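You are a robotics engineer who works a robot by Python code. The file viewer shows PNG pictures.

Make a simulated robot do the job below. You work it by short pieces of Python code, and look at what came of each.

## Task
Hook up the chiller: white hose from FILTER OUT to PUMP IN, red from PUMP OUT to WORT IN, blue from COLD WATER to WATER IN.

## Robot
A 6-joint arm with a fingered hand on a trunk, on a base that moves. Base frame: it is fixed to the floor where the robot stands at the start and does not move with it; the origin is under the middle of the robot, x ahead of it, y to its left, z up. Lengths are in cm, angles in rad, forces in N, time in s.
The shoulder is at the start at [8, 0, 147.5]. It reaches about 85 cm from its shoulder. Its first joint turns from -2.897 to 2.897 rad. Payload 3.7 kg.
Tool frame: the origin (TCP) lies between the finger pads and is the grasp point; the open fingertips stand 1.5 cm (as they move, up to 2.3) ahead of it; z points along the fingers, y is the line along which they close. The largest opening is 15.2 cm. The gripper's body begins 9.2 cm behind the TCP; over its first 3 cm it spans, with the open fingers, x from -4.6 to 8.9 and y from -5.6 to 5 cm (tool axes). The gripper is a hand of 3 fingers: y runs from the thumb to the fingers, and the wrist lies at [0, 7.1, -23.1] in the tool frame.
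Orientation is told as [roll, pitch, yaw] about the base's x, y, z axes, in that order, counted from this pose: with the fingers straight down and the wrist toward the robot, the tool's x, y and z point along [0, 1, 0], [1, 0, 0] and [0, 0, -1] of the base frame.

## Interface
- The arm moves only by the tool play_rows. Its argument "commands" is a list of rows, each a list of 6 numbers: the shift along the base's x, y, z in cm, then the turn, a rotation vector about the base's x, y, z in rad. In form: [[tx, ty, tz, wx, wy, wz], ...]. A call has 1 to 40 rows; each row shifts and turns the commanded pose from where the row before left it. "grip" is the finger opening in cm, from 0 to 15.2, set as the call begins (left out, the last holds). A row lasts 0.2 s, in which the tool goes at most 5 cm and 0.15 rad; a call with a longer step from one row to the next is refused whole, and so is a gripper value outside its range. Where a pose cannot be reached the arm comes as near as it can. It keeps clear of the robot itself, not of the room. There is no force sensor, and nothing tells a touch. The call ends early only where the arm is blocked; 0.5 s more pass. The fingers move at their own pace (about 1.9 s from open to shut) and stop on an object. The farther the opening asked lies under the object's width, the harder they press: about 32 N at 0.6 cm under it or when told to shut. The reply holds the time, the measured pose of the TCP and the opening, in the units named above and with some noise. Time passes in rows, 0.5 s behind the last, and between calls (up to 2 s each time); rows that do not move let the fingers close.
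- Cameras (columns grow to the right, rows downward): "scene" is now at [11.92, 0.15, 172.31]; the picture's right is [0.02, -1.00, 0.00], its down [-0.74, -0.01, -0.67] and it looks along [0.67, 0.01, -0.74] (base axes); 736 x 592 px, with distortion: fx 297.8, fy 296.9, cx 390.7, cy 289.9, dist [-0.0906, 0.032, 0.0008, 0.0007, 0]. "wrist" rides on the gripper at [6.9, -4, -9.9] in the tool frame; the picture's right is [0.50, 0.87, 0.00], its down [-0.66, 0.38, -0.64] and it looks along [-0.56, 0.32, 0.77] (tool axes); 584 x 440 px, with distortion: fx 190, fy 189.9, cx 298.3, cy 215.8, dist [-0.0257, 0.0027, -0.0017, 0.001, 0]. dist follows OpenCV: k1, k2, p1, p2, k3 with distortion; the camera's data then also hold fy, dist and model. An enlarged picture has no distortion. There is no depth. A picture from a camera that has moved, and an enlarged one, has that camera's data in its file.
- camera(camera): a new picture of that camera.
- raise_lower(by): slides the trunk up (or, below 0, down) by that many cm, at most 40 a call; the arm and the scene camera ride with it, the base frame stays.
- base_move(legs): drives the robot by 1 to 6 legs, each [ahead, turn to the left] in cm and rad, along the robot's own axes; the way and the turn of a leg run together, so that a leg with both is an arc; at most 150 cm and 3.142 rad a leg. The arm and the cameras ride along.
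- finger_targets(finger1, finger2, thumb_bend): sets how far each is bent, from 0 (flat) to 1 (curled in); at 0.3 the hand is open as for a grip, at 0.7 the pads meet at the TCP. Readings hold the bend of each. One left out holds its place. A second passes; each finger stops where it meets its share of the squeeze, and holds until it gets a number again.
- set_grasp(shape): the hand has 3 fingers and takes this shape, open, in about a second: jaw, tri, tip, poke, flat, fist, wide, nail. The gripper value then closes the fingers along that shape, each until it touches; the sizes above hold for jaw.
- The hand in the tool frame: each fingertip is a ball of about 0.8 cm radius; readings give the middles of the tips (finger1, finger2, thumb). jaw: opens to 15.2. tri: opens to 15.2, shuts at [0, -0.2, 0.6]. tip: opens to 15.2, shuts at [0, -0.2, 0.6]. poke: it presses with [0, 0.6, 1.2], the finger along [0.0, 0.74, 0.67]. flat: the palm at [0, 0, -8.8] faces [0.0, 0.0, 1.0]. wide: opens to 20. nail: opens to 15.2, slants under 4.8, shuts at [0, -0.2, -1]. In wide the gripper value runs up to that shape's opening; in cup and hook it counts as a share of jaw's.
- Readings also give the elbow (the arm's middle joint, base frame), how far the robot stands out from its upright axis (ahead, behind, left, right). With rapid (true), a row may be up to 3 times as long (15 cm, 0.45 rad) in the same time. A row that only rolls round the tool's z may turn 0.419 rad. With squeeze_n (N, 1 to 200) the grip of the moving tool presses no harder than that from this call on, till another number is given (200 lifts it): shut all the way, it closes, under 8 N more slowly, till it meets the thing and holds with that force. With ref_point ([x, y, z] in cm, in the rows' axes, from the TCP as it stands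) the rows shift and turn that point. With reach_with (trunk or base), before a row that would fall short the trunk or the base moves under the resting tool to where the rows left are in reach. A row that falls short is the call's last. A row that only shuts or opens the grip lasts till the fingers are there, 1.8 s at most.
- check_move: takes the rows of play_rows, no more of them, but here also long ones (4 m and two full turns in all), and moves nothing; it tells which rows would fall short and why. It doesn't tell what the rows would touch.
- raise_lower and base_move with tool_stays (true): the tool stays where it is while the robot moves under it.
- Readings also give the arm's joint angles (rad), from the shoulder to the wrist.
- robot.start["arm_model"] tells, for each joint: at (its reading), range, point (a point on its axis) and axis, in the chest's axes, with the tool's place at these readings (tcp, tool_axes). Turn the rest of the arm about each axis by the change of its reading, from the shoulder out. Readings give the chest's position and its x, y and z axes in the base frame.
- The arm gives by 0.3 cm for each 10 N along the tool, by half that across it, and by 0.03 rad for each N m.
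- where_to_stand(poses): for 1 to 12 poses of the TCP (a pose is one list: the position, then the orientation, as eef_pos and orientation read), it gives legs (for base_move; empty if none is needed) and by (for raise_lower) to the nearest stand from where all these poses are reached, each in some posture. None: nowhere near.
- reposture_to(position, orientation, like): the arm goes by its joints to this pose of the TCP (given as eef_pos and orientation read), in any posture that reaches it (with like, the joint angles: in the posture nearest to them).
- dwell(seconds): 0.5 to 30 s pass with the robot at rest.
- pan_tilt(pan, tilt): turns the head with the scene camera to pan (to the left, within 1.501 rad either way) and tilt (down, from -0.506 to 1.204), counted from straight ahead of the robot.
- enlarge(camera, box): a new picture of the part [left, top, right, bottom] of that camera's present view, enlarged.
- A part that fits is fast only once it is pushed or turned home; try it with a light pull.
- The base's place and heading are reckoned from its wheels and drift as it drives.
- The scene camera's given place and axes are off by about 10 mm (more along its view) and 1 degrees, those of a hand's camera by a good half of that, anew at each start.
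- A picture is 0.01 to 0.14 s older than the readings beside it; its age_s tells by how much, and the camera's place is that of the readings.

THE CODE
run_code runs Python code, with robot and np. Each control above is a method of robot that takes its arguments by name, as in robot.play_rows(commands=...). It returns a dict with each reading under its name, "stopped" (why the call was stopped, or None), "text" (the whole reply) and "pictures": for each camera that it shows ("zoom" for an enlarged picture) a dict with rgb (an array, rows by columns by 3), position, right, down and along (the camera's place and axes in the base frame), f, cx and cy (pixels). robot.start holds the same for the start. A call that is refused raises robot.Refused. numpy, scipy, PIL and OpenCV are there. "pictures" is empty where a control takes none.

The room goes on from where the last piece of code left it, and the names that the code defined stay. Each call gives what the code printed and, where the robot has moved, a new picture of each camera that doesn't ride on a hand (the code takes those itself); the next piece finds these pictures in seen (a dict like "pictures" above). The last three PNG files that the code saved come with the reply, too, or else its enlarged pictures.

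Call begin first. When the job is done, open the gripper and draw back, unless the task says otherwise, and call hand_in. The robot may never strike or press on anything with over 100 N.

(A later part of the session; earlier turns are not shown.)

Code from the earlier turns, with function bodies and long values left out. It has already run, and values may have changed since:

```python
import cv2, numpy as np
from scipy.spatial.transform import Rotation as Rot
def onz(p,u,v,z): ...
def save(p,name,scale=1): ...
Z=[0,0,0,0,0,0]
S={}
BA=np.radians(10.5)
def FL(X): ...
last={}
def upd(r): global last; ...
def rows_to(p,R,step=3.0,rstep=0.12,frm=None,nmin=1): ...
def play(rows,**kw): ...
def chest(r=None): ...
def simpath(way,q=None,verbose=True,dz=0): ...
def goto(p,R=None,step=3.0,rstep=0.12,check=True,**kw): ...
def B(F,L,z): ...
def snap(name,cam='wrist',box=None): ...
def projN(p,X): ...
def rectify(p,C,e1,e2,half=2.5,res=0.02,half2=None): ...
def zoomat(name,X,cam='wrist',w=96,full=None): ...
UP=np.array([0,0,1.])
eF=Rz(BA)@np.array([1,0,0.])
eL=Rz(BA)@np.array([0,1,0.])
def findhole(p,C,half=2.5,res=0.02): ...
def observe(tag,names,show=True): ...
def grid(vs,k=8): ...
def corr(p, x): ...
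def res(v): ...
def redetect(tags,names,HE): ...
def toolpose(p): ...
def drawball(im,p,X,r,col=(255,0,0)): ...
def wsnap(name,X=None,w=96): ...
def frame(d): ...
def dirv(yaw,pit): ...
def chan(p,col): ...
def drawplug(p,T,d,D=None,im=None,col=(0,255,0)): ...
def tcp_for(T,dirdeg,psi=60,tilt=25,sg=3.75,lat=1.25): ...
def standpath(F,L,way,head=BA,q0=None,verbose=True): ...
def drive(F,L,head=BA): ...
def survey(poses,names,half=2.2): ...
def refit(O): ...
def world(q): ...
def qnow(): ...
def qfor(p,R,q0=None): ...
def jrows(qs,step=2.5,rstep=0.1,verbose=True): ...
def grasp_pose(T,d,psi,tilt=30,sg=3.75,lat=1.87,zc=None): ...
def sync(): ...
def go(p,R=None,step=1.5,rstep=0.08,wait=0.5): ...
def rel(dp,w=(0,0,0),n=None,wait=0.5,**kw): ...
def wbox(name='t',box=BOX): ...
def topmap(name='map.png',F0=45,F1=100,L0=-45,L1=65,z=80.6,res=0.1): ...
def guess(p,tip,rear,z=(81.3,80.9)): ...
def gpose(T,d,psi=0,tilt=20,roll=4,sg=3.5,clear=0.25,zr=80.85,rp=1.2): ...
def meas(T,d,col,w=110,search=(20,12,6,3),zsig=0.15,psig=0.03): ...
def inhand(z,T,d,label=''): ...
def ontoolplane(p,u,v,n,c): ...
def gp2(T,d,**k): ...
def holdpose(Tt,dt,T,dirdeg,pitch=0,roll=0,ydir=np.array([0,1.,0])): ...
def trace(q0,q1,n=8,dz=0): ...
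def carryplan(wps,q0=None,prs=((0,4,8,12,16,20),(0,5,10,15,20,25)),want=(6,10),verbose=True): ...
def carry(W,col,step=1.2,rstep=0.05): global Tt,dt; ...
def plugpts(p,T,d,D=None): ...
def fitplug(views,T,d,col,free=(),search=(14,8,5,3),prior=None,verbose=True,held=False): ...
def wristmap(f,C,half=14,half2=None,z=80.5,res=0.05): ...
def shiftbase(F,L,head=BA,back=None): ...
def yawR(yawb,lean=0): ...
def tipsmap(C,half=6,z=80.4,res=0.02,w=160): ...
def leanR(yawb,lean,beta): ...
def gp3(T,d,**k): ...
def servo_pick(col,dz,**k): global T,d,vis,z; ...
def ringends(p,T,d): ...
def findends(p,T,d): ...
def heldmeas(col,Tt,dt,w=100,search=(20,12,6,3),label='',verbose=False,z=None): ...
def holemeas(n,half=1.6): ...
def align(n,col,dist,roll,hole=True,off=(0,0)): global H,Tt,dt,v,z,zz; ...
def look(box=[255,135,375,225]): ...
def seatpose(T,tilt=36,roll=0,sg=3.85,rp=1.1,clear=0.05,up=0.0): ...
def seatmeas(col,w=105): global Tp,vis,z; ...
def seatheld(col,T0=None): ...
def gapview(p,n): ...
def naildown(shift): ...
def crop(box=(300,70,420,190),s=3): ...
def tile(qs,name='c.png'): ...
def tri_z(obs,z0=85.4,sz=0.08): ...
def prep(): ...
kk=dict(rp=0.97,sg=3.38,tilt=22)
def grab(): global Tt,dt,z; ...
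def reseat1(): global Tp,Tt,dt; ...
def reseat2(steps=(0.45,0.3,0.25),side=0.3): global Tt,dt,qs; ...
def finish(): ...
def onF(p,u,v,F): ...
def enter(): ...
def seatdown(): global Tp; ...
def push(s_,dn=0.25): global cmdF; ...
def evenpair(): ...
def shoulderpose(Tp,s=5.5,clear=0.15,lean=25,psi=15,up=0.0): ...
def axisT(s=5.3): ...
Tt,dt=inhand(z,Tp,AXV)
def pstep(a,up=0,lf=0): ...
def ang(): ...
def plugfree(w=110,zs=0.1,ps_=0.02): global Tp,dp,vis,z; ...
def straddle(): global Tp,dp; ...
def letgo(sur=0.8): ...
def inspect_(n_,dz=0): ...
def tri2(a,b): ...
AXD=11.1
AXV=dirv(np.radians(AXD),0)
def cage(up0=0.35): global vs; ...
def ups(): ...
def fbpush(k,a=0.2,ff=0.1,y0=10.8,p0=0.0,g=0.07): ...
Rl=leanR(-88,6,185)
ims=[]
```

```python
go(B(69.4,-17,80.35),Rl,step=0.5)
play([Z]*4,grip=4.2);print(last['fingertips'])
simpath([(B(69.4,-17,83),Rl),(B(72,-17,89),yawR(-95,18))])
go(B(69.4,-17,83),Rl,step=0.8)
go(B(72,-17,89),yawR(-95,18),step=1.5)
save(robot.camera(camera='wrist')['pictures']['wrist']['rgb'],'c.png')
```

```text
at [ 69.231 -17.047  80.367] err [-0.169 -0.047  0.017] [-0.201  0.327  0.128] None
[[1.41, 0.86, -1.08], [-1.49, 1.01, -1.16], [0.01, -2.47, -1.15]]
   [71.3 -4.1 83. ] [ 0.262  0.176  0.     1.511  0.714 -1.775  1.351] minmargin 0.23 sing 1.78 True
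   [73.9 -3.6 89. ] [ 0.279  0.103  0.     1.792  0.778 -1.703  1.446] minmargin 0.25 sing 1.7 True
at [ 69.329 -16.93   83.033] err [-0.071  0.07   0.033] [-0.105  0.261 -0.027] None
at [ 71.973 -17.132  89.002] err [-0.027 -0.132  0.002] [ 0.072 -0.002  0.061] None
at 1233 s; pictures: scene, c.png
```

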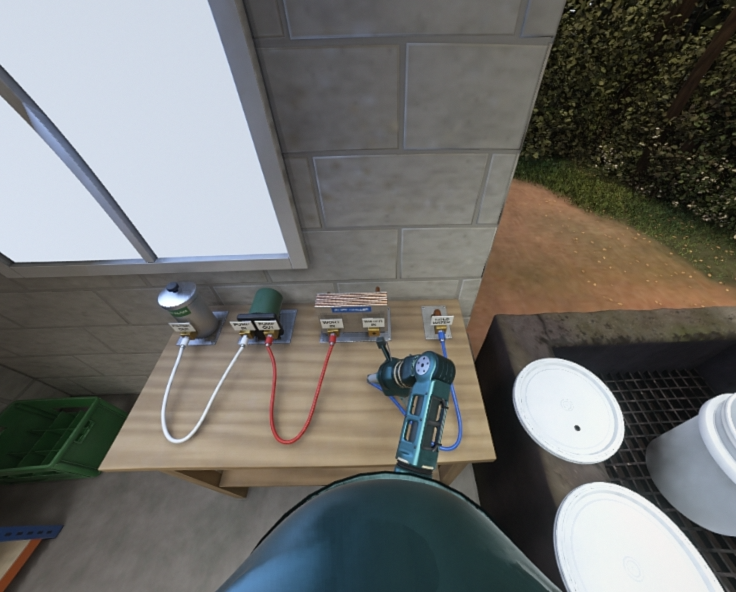

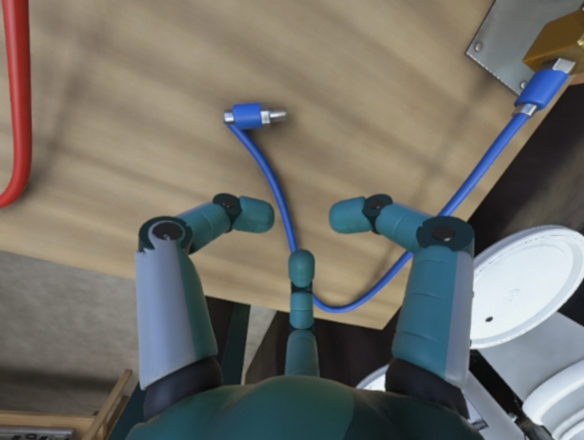

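```python
z=wsnap('f')
T,d=guess(z,(286,115),(226,118),z=(81.0,80.95))
print(FL(T),np.degrees(np.arctan2(d@eL,d@eF)),np.degrees(BA))
for px in [(232,127),(255,152),(273,183),(285,215),(293,248),(320,302),(345,310),(380,288),(410,255),(445,208),(520,118)]:
    print(px,FL(onz(z,*px,80.4)))
```

```text
guess [ 78.962 -13.494  81.   ] len 5.540681651531179
[ 78.962 -13.494  81.   ] -63.67040060366648 10.5
(232, 127) [75.96  -9.136 80.4  ]
(255, 152) [ 74.618 -11.89   80.4  ]
(273, 183) [ 72.291 -14.714  80.4  ]
(285, 215) [ 69.22  -17.371  80.4  ]
(293, 248) [ 65.295 -20.061  80.4  ]
(320, 302) [ 57.648 -27.791  80.4  ]
(345, 310) [ 57.161 -32.612  80.4  ]
(380, 288) [ 62.924 -35.813  80.4  ]
(410, 255) [ 69.704 -36.747  80.4  ]
(445, 208) [ 77.576 -36.864  80.4  ]
(520, 118) [ 90.006 -38.226  80.4  ]
at 1233 s; pictures: none, as the robot has not moved
```

```python
upd(robot.set_grasp(shape='jaw'));play([Z],grip=0.3,squeeze_n=10);upd(robot.dwell(seconds=0.6));print(last['fingertips'])
Pv=T-5.5*d;Pv[2]=0
Rg_=yawR(-100,10)
def arcp(thd,lat=2.1,z_=81.65,r_=4.6):
    dd=dirv(BA+np.radians(thd),0);rt=np.cross(dd,UP)
    c=Pv+r_*dd+lat*rt;c[2]=z_
    off=Rg_@np.array([0,0,0.6]);off[2]=0
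    return c-off
simpath([(arcp(-64,2.5,85),Rg_),(arcp(-64,2.5),Rg_),(arcp(-30),Rg_),(arcp(5),Rg_)])
go(arcp(-64,2.5,84.5),Rg_,step=1.5)
f=wsnap('f')
save(f['rgb'],'c.png')
```

```text
[[0.57, 0.34, 0.4], [-0.61, 0.29, 0.53], [-0.01, -0.81, 0.37]]
   [77.4  0.3 85. ] [ 0.149  0.264  0.     1.448  0.725 -1.532  1.568] minmargin 0.36 sing 1.53 True
   [77.4  0.3 81.6] [ 0.149  0.27   0.     1.312  0.733 -1.435  1.482] minmargin 0.52 sing 1.43 True
   [80.3  2.  81.6] [ 0.111  0.373  0.     1.154  0.735 -1.368  1.473] minmargin 0.6 sing 1.37 True
   [81.7  4.7 81.6] [ 0.05   0.433  0.     1.054  0.734 -1.299  1.492] minmargin 0.67 sing 1.3 True
at [ 76.216 -13.5    84.428] err [ 0.028  0.295 -0.072] [-0.119 -0.341  0.222] None
at 1242 s; pictures: scene, c.png
```

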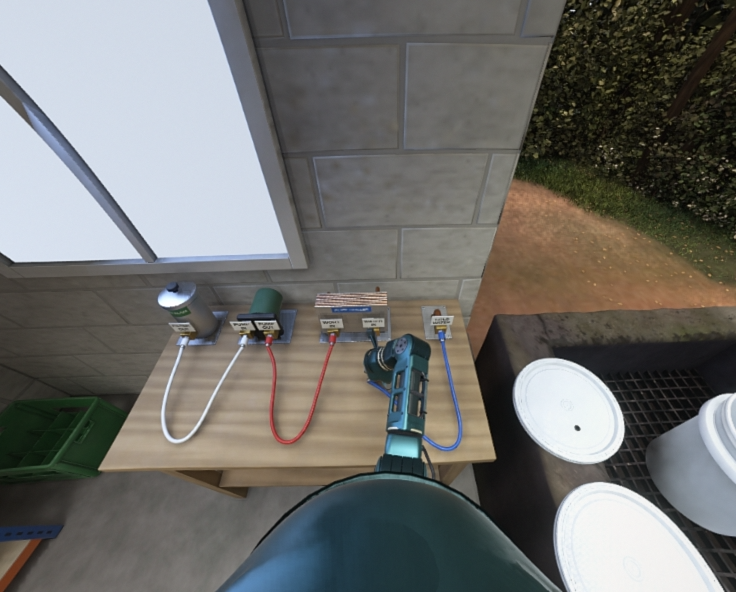

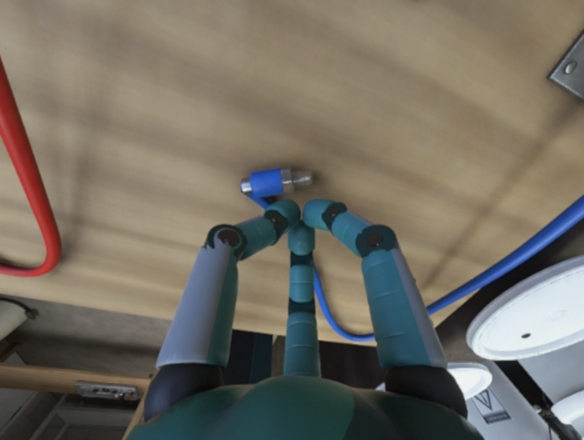

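```python
im,f=tipsmap(B(77,-12,80),half=7,z=80.8,res=0.02,w=200);save(im,'c.png')
```

```text
at 1242 s; pictures: c.png
```

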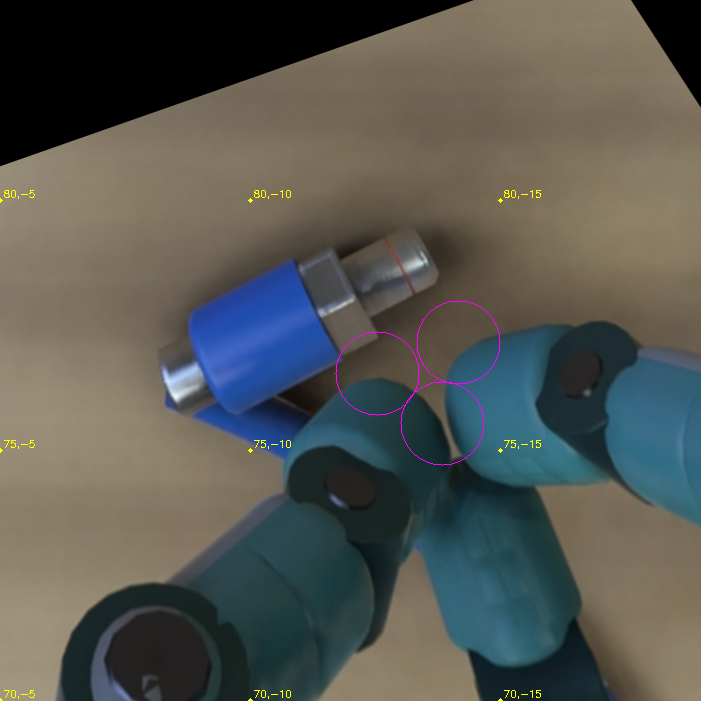

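```python
sh=-0.25*eF-0.45*eL
go(arcp(-64,2.5,82.8)+sh,Rg_,step=0.8)
go(arcp(-64,2.5,81.6)+sh,Rg_,step=0.5);a=crop((200,110,400,290),2.5)
frm=sync();rows=[]
for thd in (-60,-52,-44,-36):
    p_=arcp(thd,2.2,81.6,4.9);rows+=rows_to(p_,Rg_,0.4,0.05,frm=frm);frm=(p_,Rg_)
play(rows);b=crop((200,110,400,290),2.5)
tile([a,b]);print(FL(last['eef_pos']))
```

```text
at [ 75.859 -14.301  82.774] err [-0.079 -0.056 -0.026] [ 0.075  0.122 -0.085] None
at [ 76.053 -14.398  81.643] err [ 0.115 -0.153  0.043] [ 0.065  0.207 -0.023] None
[ 78.907 -13.414  81.71 ]
at 1247 s; pictures: scene, c.png
```

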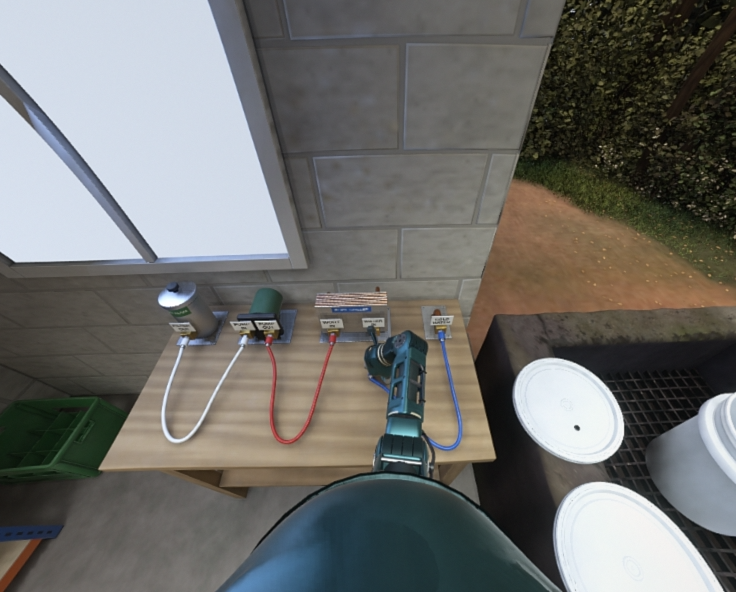

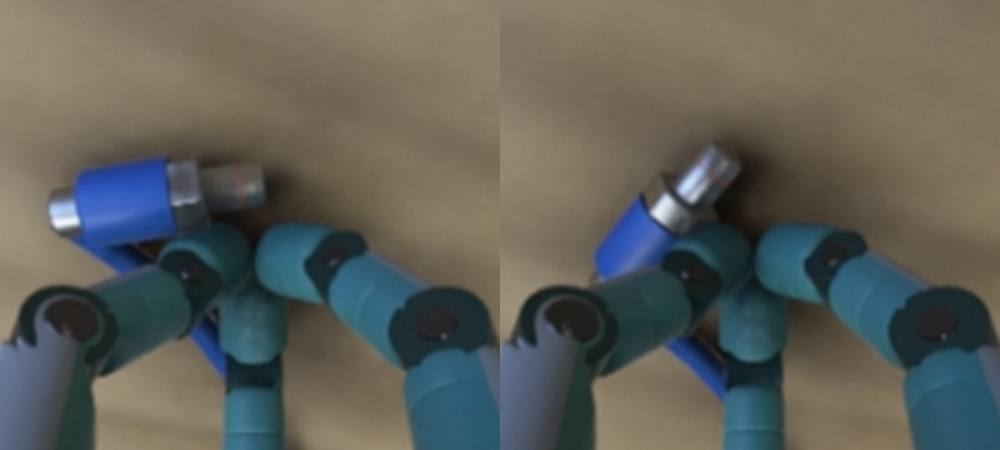

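```python
im,f=tipsmap(B(79,-11,80),half=7,z=80.9,res=0.02,w=200);save(im,'c.png')
```

```text
at 1247 s; pictures: c.png
```

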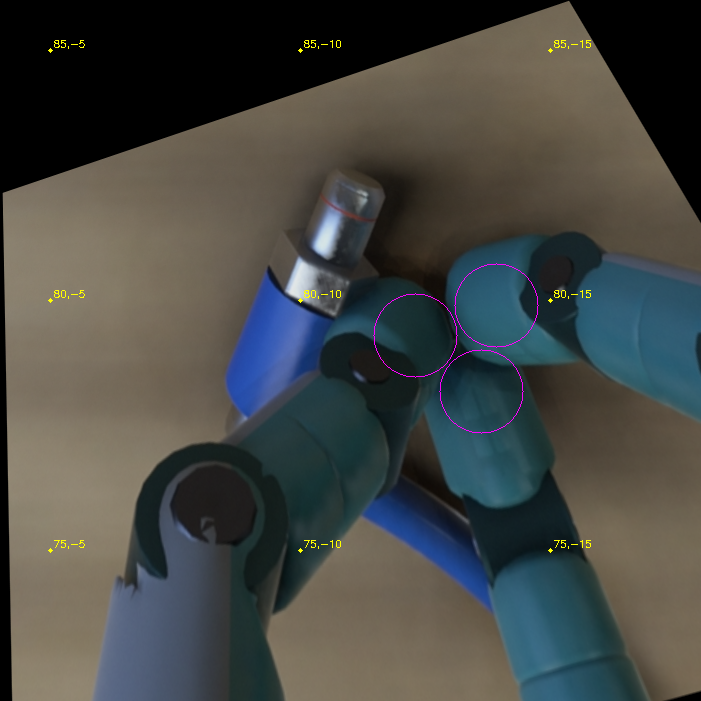

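```python
rel(-0.6*eL);rel(1.0*eF-0.15*eL);rel(1.2*eF+0.1*eL)
play([list(0.35*eL)+[0,0,0]]*5)
im,f=tipsmap(B(80,-10,80),half=7,z=80.9,res=0.02,w=200);save(im,'c.png')
```

```text
at 1252 s; pictures: scene, c.png
```

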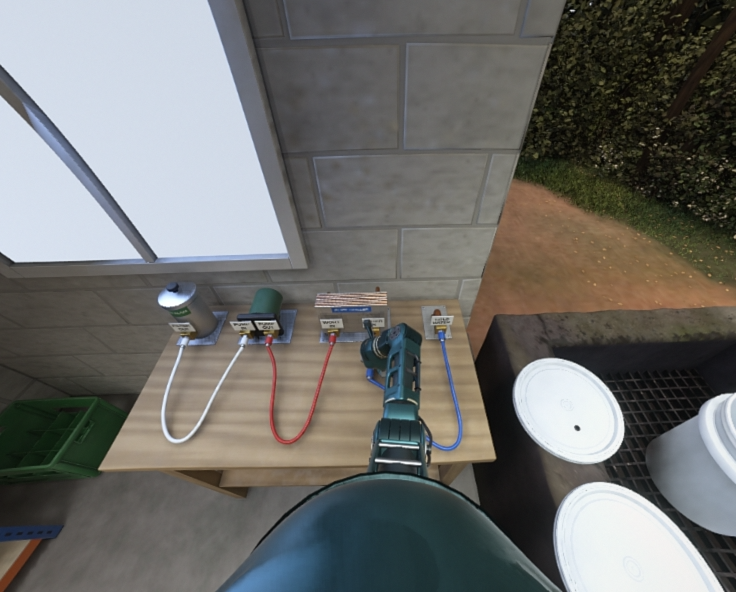

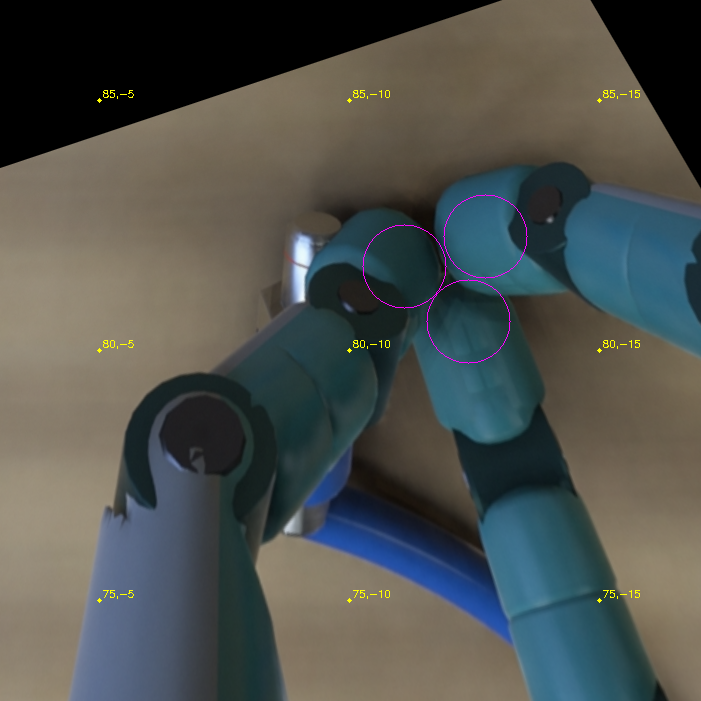

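```python
rel(-0.7*eL);rel([0,0,2.5]);go(B(78,-11,87.5),yawR(-95,18),step=1.5)
prep()
col='b';n='WA';print(kk)
T=B(82.5,-9.3,81);d=dirv(BA+np.radians(-1),0);pg,Rg=gp3(T,d,**kk)
simpath([(pg+[0,0,5.5]-eF,Rg),(pg,Rg)])
go(pg+[0,0,5.5]-eF,Rg);z=wsnap('m',T-2.6*d,170);save(z['rgb'],'c.png')
```

```text
at [ 77.97  -11.075  87.48 ] err [-0.03  -0.075 -0.02 ] [-0.185  0.347 -0.174] None
[[0.81, 0.47, 0.68], [-0.89, 0.52, 0.76], [-0.01, -3.93, 0.62]]
[[0.87, 0.41, 0.71], [-0.8, 0.38, 0.71], [-0.01, -3.93, 0.62]] [0.69, 0.69, 0.54]
{'rp': 0.97, 'sg': 3.38, 'tilt': 22}
   [78.5  3.6 87.3] [ 0.083  0.201  0.     1.578  0.743 -1.48   1.409] minmargin 0.53 sing 1.48 True
   [79.5  3.8 81.8] [ 0.081  0.238  0.     1.317  0.769 -1.315  1.255] minmargin 0.61 sing 1.31 True
at [ 77.934 -10.869  87.353] err [ 0.071 -0.138  0.005] [ 0.067 -0.076  0.156] None
at 1263 s; pictures: scene, c.png
```

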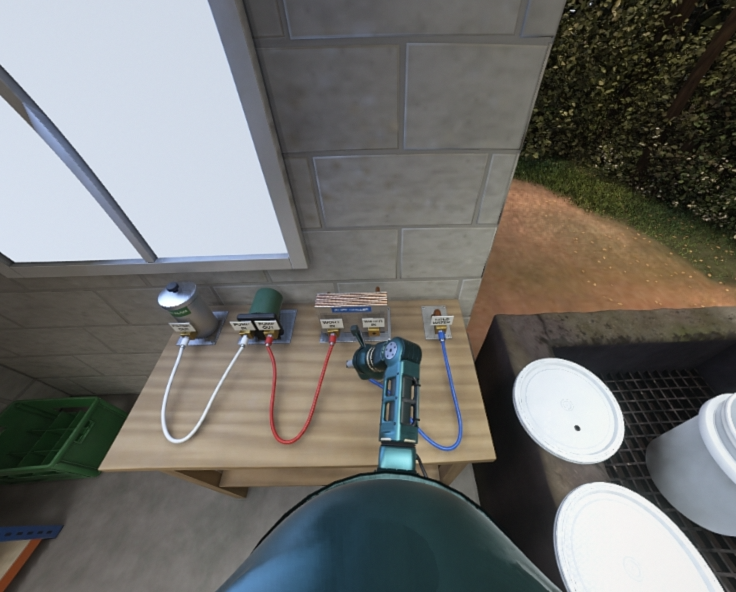

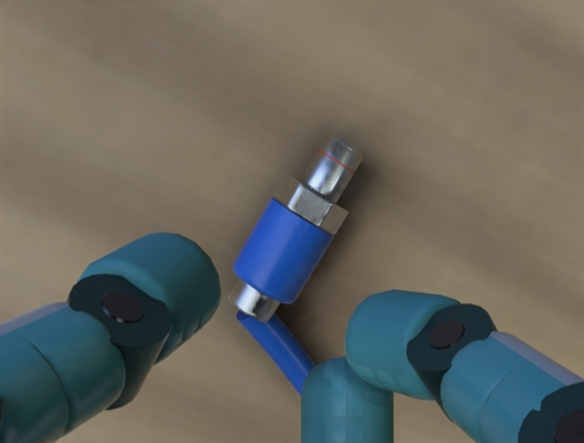

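```python
T,d=guess(z,(347,144),(247,312),z=(81.0,80.95))
T,d,z,vis=meas(T,d,col,w=130,search=(25,12,6,3),zsig=0.3,psig=0.05)
print(chest()[0], Tt,dt)
pg,Rg=gp3(T,d,**kk)
ps,Rs,u=shoulderpose(S[n]+1.1*AXV,s=5.8,clear=0.45)
W=[(pg,Rg),holdpose(Tt,dt,B(85.3,-10.5,84),AXD,0,4),holdpose(Tt,dt,S[n]-5.2*AXV,AXD,0,8),holdpose(Tt,dt,S[n]+1.2*AXV,AXD,0,8),(ps+[0,0,6]-2*AXV,Rs),(ps,Rs)]
simpath(W);print();simpath(W,dz=-3)
save(vis,'c.png')
```

```text
guess [82.525 -9.673 81.   ] len 5.660548300471815
tip [82.565 -9.665 80.904] yaw 5.11 pitch -0.51 res 0.02 n 78 sd [0.006 0.022 0.048 0.006 0.01 ] {}
[ 26.94 -10.05 139.35] [ 3.017 -0.978  2.288] [0.931 0.043 0.362]
   [79.5  3.7 81.8] [ 0.066  0.219  0.     1.342  0.75  -1.256  1.328] minmargin 0.64 sing 1.26 True
   [82.5  3.5 85.1] [ 0.063  0.344  0.     1.31   0.677 -1.431  1.284] minmargin 0.58 sing 1.35 True
   [82.4  3.5 86.6] [ 0.026  0.338  0.     1.39   0.595 -1.471  1.35 ] minmargin 0.54 sing 1.47 True
   [88.7  4.7 86.6] [ 0.02   0.565  0.     1.008  0.609 -1.34   1.265] minmargin 0.57 sing 1.34 True
   [83.6  3.4 91.9] [ 0.096  0.285  0.     1.59   0.747 -1.371  1.606] minmargin 0.62 sing 1.37 True
   [85.5  3.8 85.9] [ 0.09   0.339  0.     1.279  0.8   -1.184  1.423] minmargin 0.7 sing 1.18 True

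   [79.5  3.7 81.8] [ 0.066  0.211  0.     1.467  0.728 -1.343  1.41 ] minmargin 0.66 sing 1.34 True
   [82.5  3.5 85.1] [ 0.063  0.344  0.     1.422  0.67  -1.52   1.355] minmargin 0.49 sing 1.43 True
   [82.4  3.5 86.6] [ 0.026  0.345  0.     1.493  0.592 -1.563  1.411] minmargin 0.44 sing 1.56 True
   [88.7  4.7 86.6] [ 0.02   0.556  0.     1.137  0.596 -1.44   1.335] minmargin 0.48 sing 1.44 True
   [83.6  3.4 91.9] [ 0.096  0.304  0.     1.677  0.736 -1.45   1.678] minmargin 0.54 sing 1.45 True
   [85.5  3.8 85.9] [ 0.09   0.336  0.     1.397  0.77  -1.265  1.509] minmargin 0.62 sing 1.27 True
at 1263 s; pictures: c.png
```

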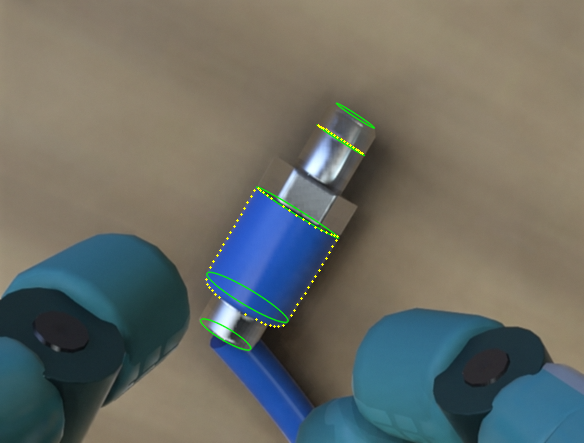

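```python
go(gp3(T,d,**kk)[0]+[0,0,3.2],Rg);T,d,z,vis=meas(T,d,col);v0=vis
servo_pick(col,1.6,**kk);v1=vis
servo_pick(col,0.5,**kk);v2=vis
tile([v1,v2])
```

```text
at [ 79.015 -10.794  84.824] err [ 0.186  0.02  -0.165] [ 0.038 -0.08  -0.098] None
tip [82.647 -9.607 80.821] yaw 5.24 pitch -0.35 res 0.05 n 78 sd [0.007 0.015 0.039 0.004 0.008] {}
tip [82.53  -9.628 80.942] yaw 5.15 pitch -0.28 res 0.15 n 82 sd [0.006 0.014 0.032 0.004 0.006] {}
 tip in tool [ 2.455 -1.449  3.756] dir [0.926 0.006 0.378]  f1 s=2.61 lat=-1.91 up=2.19 | f2 s=4.15 lat=-1.88 up=1.56 | th s=3.48 lat=2.43 up=2.01 |
tip [82.598 -9.364 80.91 ] yaw 7.16 pitch -0.21 res 0.17 n 71 sd [0.006 0.013 0.031 0.003 0.006] {}
 tip in tool [ 2.797 -1.657  2.594] dir [ 0.925 -0.038  0.377]  f1 s=2.57 lat=-1.99 up=0.98 | f2 s=4.12 lat=-1.89 up=0.35 | th s=3.26 lat=2.38 up=0.81 |
at 1267 s; pictures: scene, c.png
```

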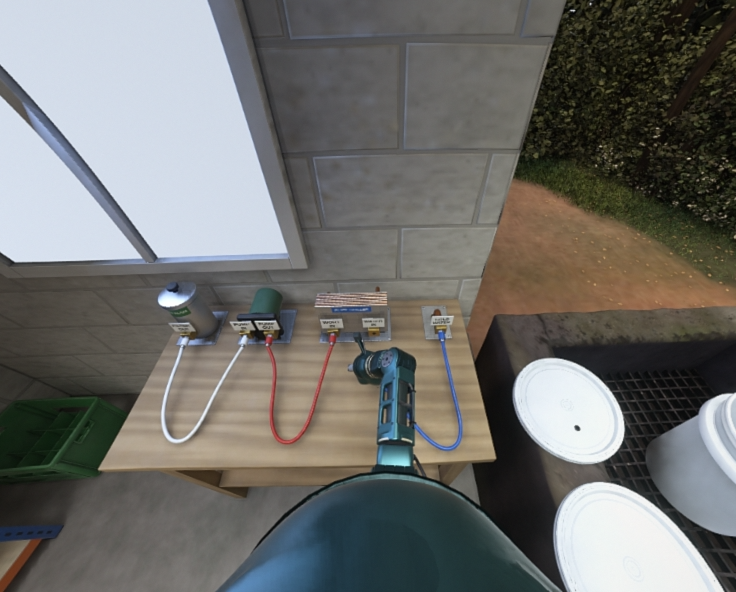

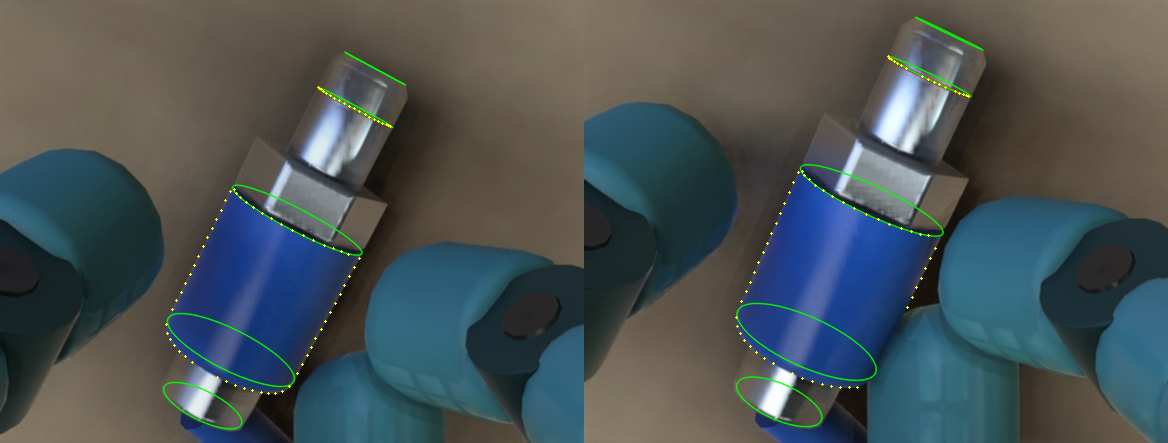

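```python
servo_pick(col,-0.05,**kk)
grab()
```

```text
tip [82.421 -8.928 82.035] yaw 10.69 pitch 13.98 res 0.31 n 49 sd [0.021 0.028 0.11  0.005 0.01 ] {}
 tip in tool [ 3.386 -1.879  1.012] dir [ 0.988 -0.068  0.139]  f1 s=2.68 lat=-2.11 up=-0.05 | f2 s=4.24 lat=-2.02 up=-0.19 | th s=3.27 lat=2.28 up=-0.08 |
 tip in tool [ 3.386 -1.879  1.012] dir [ 0.988 -0.068  0.139]  f1 s=2.68 lat=-2.11 up=-0.05 | f2 s=4.24 lat=-2.02 up=-0.19 | th s=3.27 lat=2.28 up=-0.08 |
[[0.91, 0.5, 0.59], [-0.86, 0.42, 0.65], [0.03, -2.48, 0.97]]
 tip in tool [ 3.431 -1.153  1.099] dir [0.994 0.009 0.104]  f1 s=2.55 lat=-1.68 up=0.20 | f2 s=4.30 lat=-1.61 up=-0.04 | th s=3.41 lat=1.30 up=-0.20 |
 tip in tool [ 3.425 -1.162  1.088] dir [0.995 0.005 0.104]  f1 s=2.55 lat=-1.68 up=0.20 | f2 s=4.33 lat=-1.70 up=-0.09 | th s=3.40 lat=1.31 up=-0.21 |
at 1272 s; pictures: scene, c.png
```

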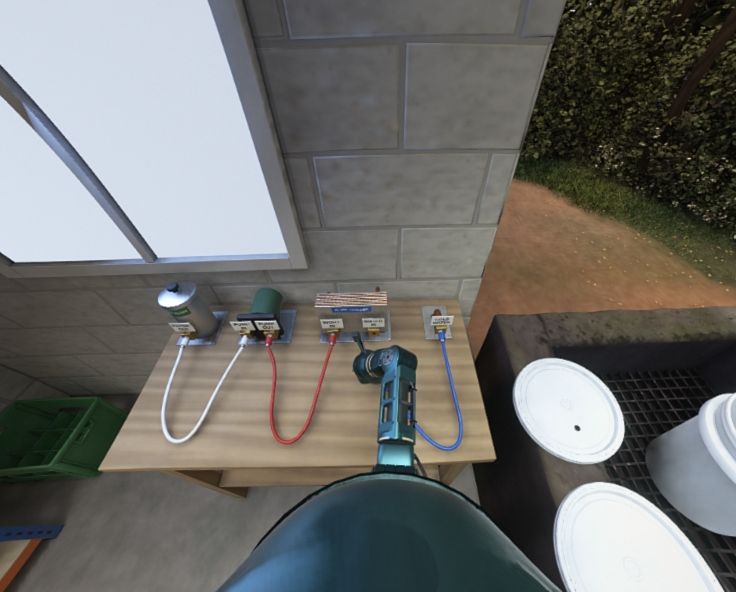

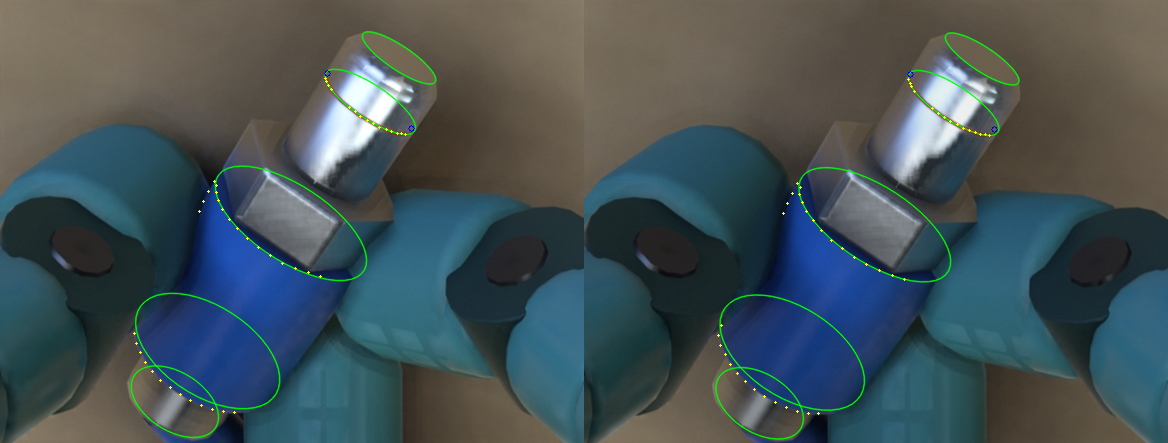

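```python
tp,R=z['tool'];Tw=tp+R@Tt;dw=R@dt;rear=Tw-5.6*dw;print(FL(Tw),FL(rear))
yw=np.degrees(BA)+30
dn=dirv(np.radians(yw),0);Tn=rear+5.6*dn;Tn[2]=80.98
p1,R1=holdpose(Tt,dt,Tn+[0,0,1.3],yw,0,0)
pg2,Rg2=gp3(Tn,dn,**kk)
simpath([(p1,R1),(p1-[0,0,1.3],R1),(p1+[0,0,1.5],R1),(pg2+[0,0,3],Rg2),(pg2,Rg2)])
```

```text
[82.462 -9.585 83.331] [77.095 -9.211 81.778]
   [79.8  5.5 83. ] [ 0.028  0.638  0.     0.758  0.634 -1.709  0.961] minmargin 0.3 sing 1.41 True
   [79.8  5.5 81.7] [ 0.028  0.666  0.     0.651  0.629 -1.645  0.914] minmargin 0.36 sing 1.65 True
   [79.8  5.5 84.5] [ 0.028  0.617  0.     0.858  0.642 -1.772  1.008] minmargin 0.24 sing 1.77 True
   [80.   5.1 84.8] [ 0.119  0.425  0.     1.145  0.783 -1.736  0.854] minmargin 0.23 sing 1.74 True
   [80.   5.1 81.8] [ 0.119  0.448  0.     0.989  0.772 -1.642  0.761] minmargin 0.36 sing 1.64 True
at 1272 s; pictures: none, as the robot has not moved
```

```python
carry([(p1,R1)],col,step=0.8,rstep=0.05)
f=wsnap('f');tp,R=f['tool'];print(FL(tp+R@Tt),R@dt)
p2,R2=holdpose(Tt,dt,Tn+[0,0,0.1],yw,0,0)
rel(p2-tp,Rot.from_matrix(R2@R.T).as_rotvec())
Tt,dt,z,v=heldmeas(col,Tt,dt);tp,R=z['tool'];print(FL(tp+R@Tt),R@dt,FL(last['eef_pos']))
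tile([v,robot.camera(camera='wrist')['pictures']['wrist']['rgb']],'v.png')
```

```text
tip in tool [ 3.071 -0.956  1.734] dir [0.979 0.03  0.199]  f1 s=2.30 lat=-1.52 up=0.69 | f2 s=4.05 lat=-1.60 up=0.23 | th s=3.18 lat=1.43 up=0.14 |
plug moved in the hand
[81.896 -6.769 81.532] [ 0.772  0.628 -0.099]
 tip in tool [ 3.06  -0.949  1.753] dir [0.979 0.029 0.202]  f1 s=2.30 lat=-1.52 up=0.70 | f2 s=4.05 lat=-1.59 up=0.23 | th s=3.17 lat=1.44 up=0.16 |
[81.801 -6.479 81.211] [ 0.762  0.647 -0.002] [79.559 -9.182 82.25 ]
at 1276 s; pictures: scene, v.png
```

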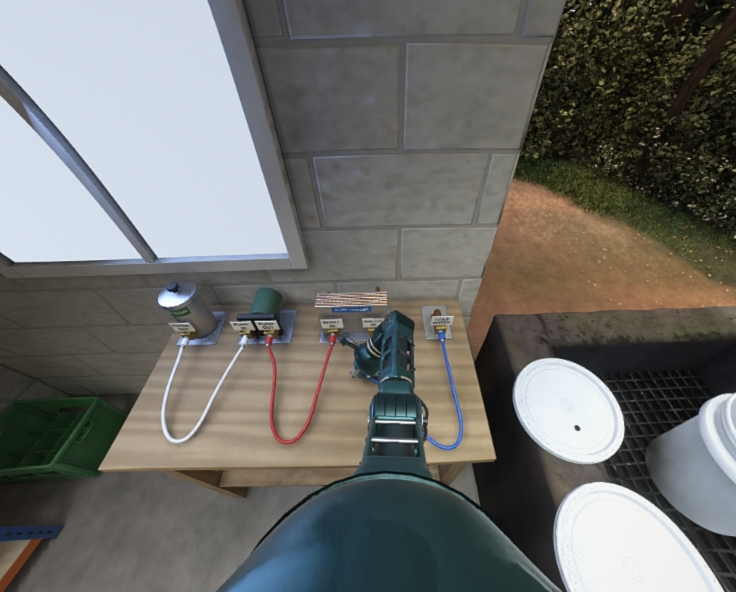

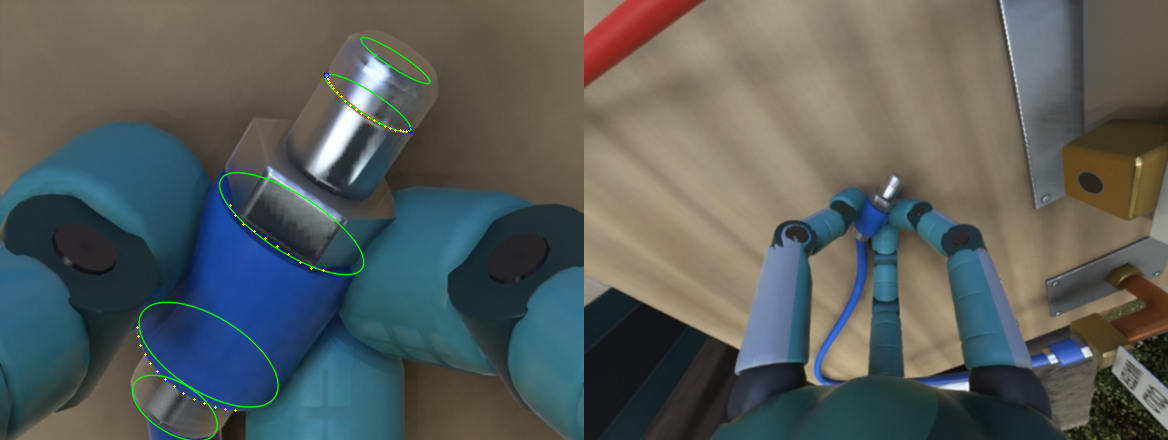

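```python
Tt=np.array([3.42,-1.15,1.12]);dt=np.array([0.994,0.008,0.11]);dt/=np.linalg.norm(dt)
f=wsnap('f');tp,R=f['tool'];print(FL(tp+R@Tt),R@dt)
p2,R2=holdpose(Tt,dt,Tn+[0,0,0.15],yw,0,0)
rel(p2-tp,Rot.from_matrix(R2@R.T).as_rotvec())
f=wsnap('f');tp,R=f['tool'];print(FL(tp+R@Tt),R@dt,FL(last['eef_pos']),last['fingertips'])
a=crop((220,140,380,300),3)
upd(robot.finger_targets(thumb_bend=0.54));b=crop((220,140,380,300),3)
rt=np.cross(dn,UP);rel(0.3*rt+[0,0,0.3]);rel([0,0,2.5]);c=crop((220,140,380,300),3)
tile([a,b,c])
```

```text
[81.89  -6.192 81.904] [0.746 0.66  0.091]
[82.135 -6.519 81.288] [0.758 0.653 0.009] [79.707 -9.261 81.97 ] [[0.91, 0.5, 0.59], [-0.9, 0.52, 0.7], [0.03, -2.48, 0.97]]
at 1282 s; pictures: scene, c.png
```

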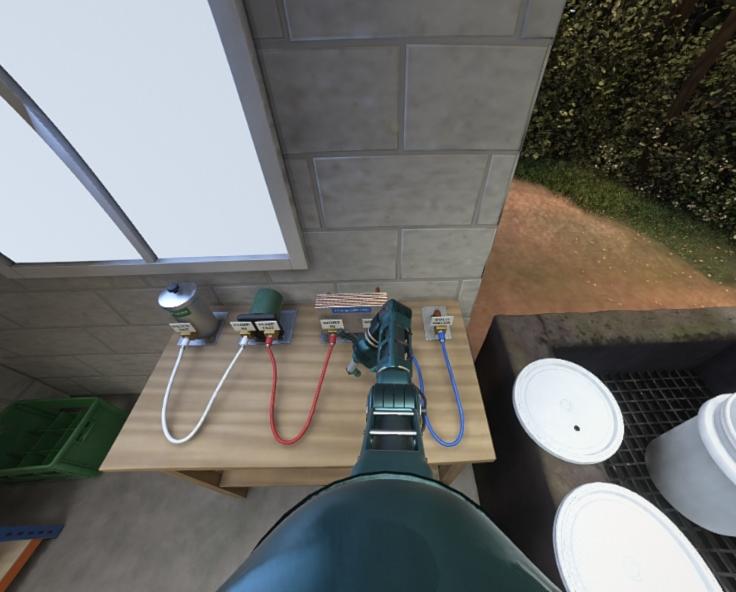

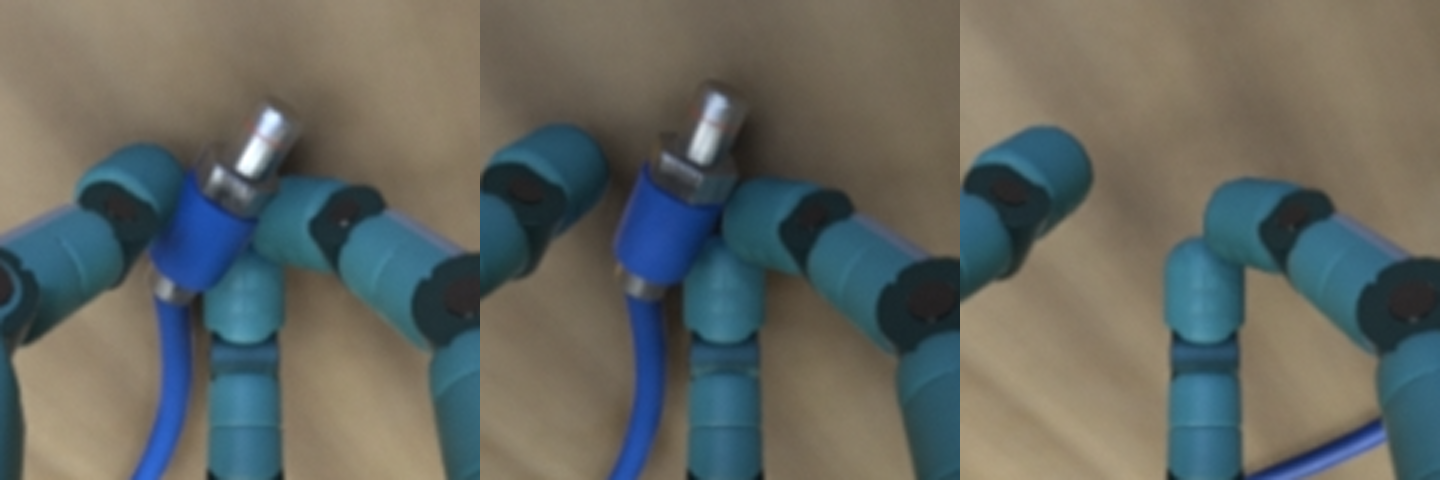

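```python
a=robot.camera(camera='wrist')['pictures']['wrist']['rgb']
go(B(77,-14,90),yawR(-85,18),step=1.5)
f=wsnap('f');tile([a,f['rgb']])
```

```text
at [ 77.076 -13.814  90.032] err [0.076 0.186 0.032] [-0.054  0.284 -0.033] None
at 1285 s; pictures: scene, c.png
```

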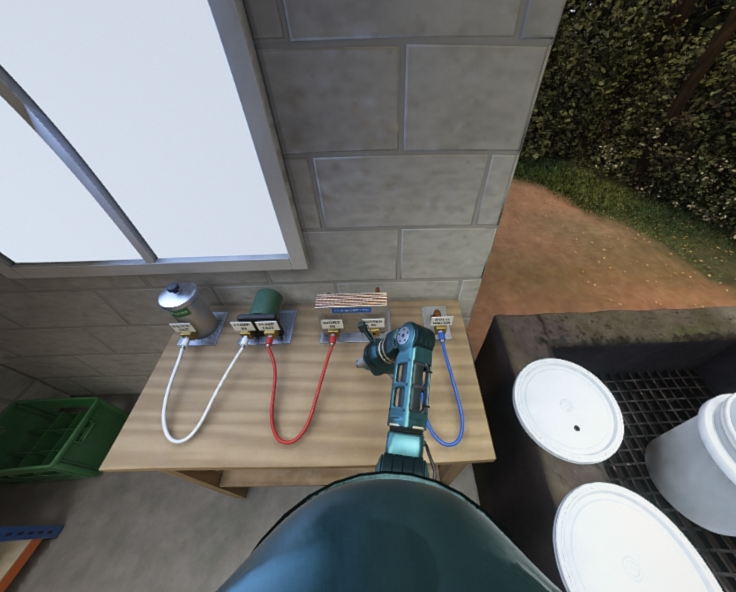

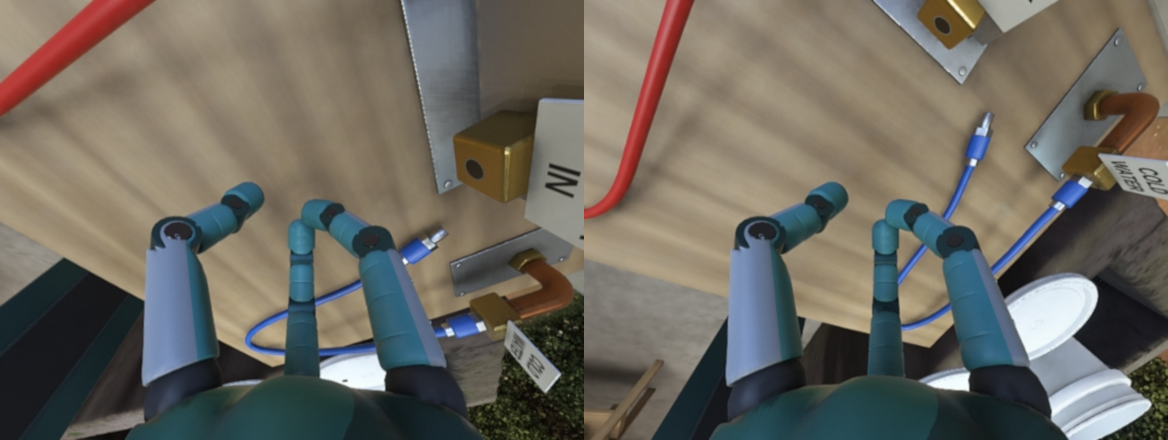

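```python
T,d=guess(f,(990-584,113),(973-584,166),z=(81.0,80.95))
z=wsnap('m',T-2.6*d,90)
T,d,z,vis=meas(T,d,col,w=90,search=(25,12,6,3),zsig=0.15,psig=0.05)
im=wristmap(f,B(80,-22,80),half=18,half2=20,z=80.5,res=0.05)
save(im,'c.png');save(vis,'v.png')
```

```text
guess [ 90.902 -20.304  81.   ] len 5.709552294609184
tip [ 90.793 -20.168  81.088] yaw 33.12 pitch -0.14 res 0.24 n 83 sd [0.016 0.021 0.031 0.006 0.007] {}
at 1285 s; pictures: c.png, v.png
```

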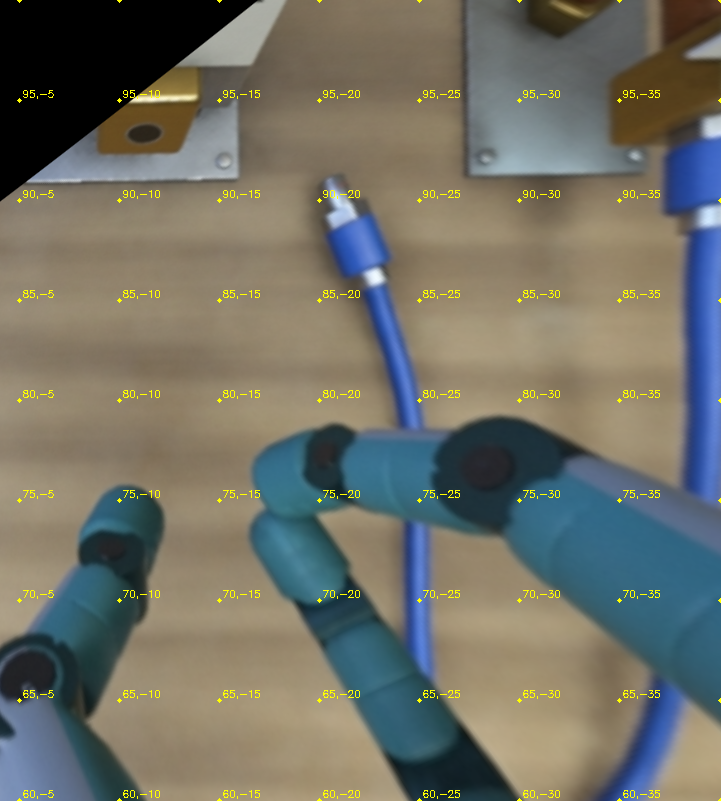

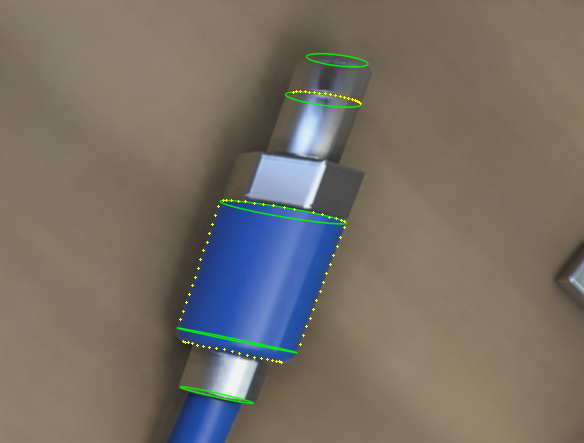

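```python
pg,Rg=gp3(T,d,**kk);print(FL(pg))
Tn_=np.array([3.017,-0.978,2.288]);dn_=np.array([0.931,0.043,0.362])
W=[(pg+[0,0,5.5]-2*d,Rg),(pg,Rg),(pg+[0,0,2]-4*d,Rg),holdpose(Tn_,dn_,B(85,-16,84),AXD+10,0,2),holdpose(Tn_,dn_,B(85.3,-10.5,84),AXD,0,4)]
simpath(W);print();simpath(W,dz=-4)
for nm,pt in dict(cam=[6.9,-4,-9.9],c1=[8.9,-5.6,-9.2],c2=[8.9,5,-9.2],c3=[-4.6,5,-9.2],c4=[-4.6,-5.6,-9.2]).items(): print(nm,FL(pg+Rg@np.array(pt)))
```

```text
[ 88.034 -22.938  81.946]
   [89.1 -7.6 87.5] [ 0.372  0.86   0.     0.401  0.734 -1.596  0.551] minmargin 0.25 sing 1.6 True
   [90.7 -6.5 81.9] [ 0.346  0.799  0.     0.401  0.698 -1.533  0.534] minmargin 0.37 sing 1.53 False
   [87.4 -8.7 84. ] [ 0.399  0.902  0.     0.165  0.723 -1.469  0.403] minmargin 0.13 sing 1.47 False
   [83.5 -2.6 85.1] [ 0.25   1.216  0.    -0.676  1.021 -0.914  0.143] minmargin -0.71 sing 0.91 True
   [82.5  3.5 85.1] [ 0.064  1.255  0.    -0.83   1.367 -0.686  0.085] minmargin -0.87 sing 0.69 True

   [89.1 -7.6 87.5] [ 0.372  0.758  0.     0.773  0.757 -1.795  0.736] minmargin 0.18 sing 1.76 True
   [90.7 -6.5 81.9] [ 0.346  0.851  0.     0.401  0.721 -1.574  0.565] minmargin 0.37 sing 1.57 False
   [87.4 -8.7 84. ] [ 0.399  1.133  0.    -0.241  0.749 -1.34   0.284] minmargin -0.28 sing 1.34 False
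   [83.5 -2.6 85.1] [ 0.25   1.345  0.    -0.838  1.044 -0.897  0.106] minmargin -0.87 sing 0.9 True
   [82.5  3.5 85.1] [ 0.064  1.378  0.    -0.979  1.397 -0.681  0.045] minmargin -1.01 sing 0.68 True
cam [ 89.056 -18.401  93.778]
c1 [ 90.395 -16.112  93.906]
c2 [ 94.472 -25.895  93.721]
c3 [ 82.885 -30.628  88.664]
c4 [ 78.807 -20.846  88.849]
at 1285 s; pictures: none, as the robot has not moved
```

```python
W=[(pg+[0,0,3.2]-0.5*d,Rg),(pg,Rg),(pg+[0,0,1.5]-3*d,Rg),holdpose(Tn_,dn_,B(85,-16,83.5),AXD+10,0,2),holdpose(Tn_,dn_,B(85.3,-10.5,84),AXD,0,4),holdpose(Tn_,dn_,S[n]-5.2*AXV,AXD,0,8)]
for dz in (-6,-8,-10): print(dz);simpath(W,dz=dz)
```

```text
-6
   [90.3 -6.8 85.1] [ 0.352  0.832  0.     0.61   0.75  -1.717  0.688] minmargin 0.22 sing 1.72 True
   [90.7 -6.5 81.9] [ 0.346  0.793  0.     0.597  0.73  -1.675  0.656] minmargin 0.33 sing 1.6 False
   [88.2 -8.2 83.5] [ 0.385  0.74   0.     0.731  0.746 -1.761  0.684] minmargin 0.25 sing 1.65 True
   [83.5 -2.6 84.6] [ 0.25   0.429  0.     1.361  0.76  -1.772  1.114] minmargin 0.21 sing 1.77 True
   [82.5  3.5 85.1] [ 0.064  0.353  0.     1.513  0.669 -1.598  1.416] minmargin 0.29 sing 1.6 True
   [82.4  3.5 86.6] [ 0.027  0.359  0.     1.576  0.594 -1.643  1.464] minmargin 0.36 sing 1.64 True
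-8
   [90.3 -6.8 85.1] [ 0.352  0.804  0.     0.745  0.764 -1.795  0.763] minmargin 0.18 sing 1.76 True
   [90.7 -6.5 81.9] [ 0.346  0.915  0.     0.384  0.743 -1.608  0.595] minmargin 0.29 sing 1.61 True
   [88.2 -8.2 83.5] [ 0.385  0.72   0.     0.848  0.761 -1.832  0.752] minmargin 0.18 sing 1.75 True
   [83.5 -2.6 84.6] [ 0.25   0.437  0.     1.424  0.772 -1.824  1.165] minmargin 0.16 sing 1.82 True
   [82.5  3.5 85.1] [ 0.064  0.364  0.     1.572  0.672 -1.653  1.46 ] minmargin 0.24 sing 1.65 True
   [82.4  3.5 86.6] [ 0.027  0.374  0.     1.63   0.598 -1.701  1.503] minmargin 0.31 sing 1.7 True
-10
   [90.3 -6.8 85.1] [ 0.352  0.792  0.     0.846  0.78  -1.858  0.827] minmargin 0.14 sing 1.78 True
   [90.7 -6.5 81.9] [ 0.346  0.844  0.     0.616  0.754 -1.726  0.705] minmargin 0.21 sing 1.73 True
   [88.2 -8.2 83.5] [ 0.385  0.711  0.     0.942  0.779 -1.892  0.813] minmargin 0.11 sing 1.82 True
   [83.5 -2.6 84.6] [ 0.25   0.449  0.     1.481  0.786 -1.873  1.215] minmargin 0.1 sing 1.87 True
   [82.5  3.5 85.1] [ 0.064  0.38   0.     1.625  0.677 -1.707  1.503] minmargin 0.19 sing 1.71 True
   [82.4  3.5 86.6] [ 0.027  0.394  0.     1.678  0.604 -1.756  1.542] minmargin 0.25 sing 1.76 True
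at 1285 s; pictures: none, as the robot has not moved
```

```python
simpath([sync()],dz=-5)
upd(robot.raise_lower(by=-5,tool_stays=True));print(chest()[0],last['joint angles'],last['stopped'])
ph=pg+[0,0,4.2]-3*d
simpath([(B(82,-20,88),Rg),(ph,Rg)]);simpath([(ph,Rg)],dz=-4)
```

```text
[78.3  0.5 90. ] [ 0.154  0.306  0.     1.748  0.757 -1.853  1.51 ] minmargin 0.15 sing 1.79 True
[ 27.02 -10.07 134.64] [0.152, 0.305, 0.0, 1.745, 0.756, -1.848, 1.508] None
   [84.3 -4.7 88. ] [ 0.33   0.535  0.     1.251  0.819 -1.946  0.956] minmargin 0.06 sing 1.89 True
   [88.2 -8.2 86.2] [ 0.384  0.719  0.     0.838  0.759 -1.823  0.744] minmargin 0.11 sing 1.82 True
   [88.2 -8.2 86.2] [ 0.384  0.707  0.     1.013  0.796 -1.939  0.865] minmargin 0.06 sing 1.88 True
at 1286 s; pictures: scene
```

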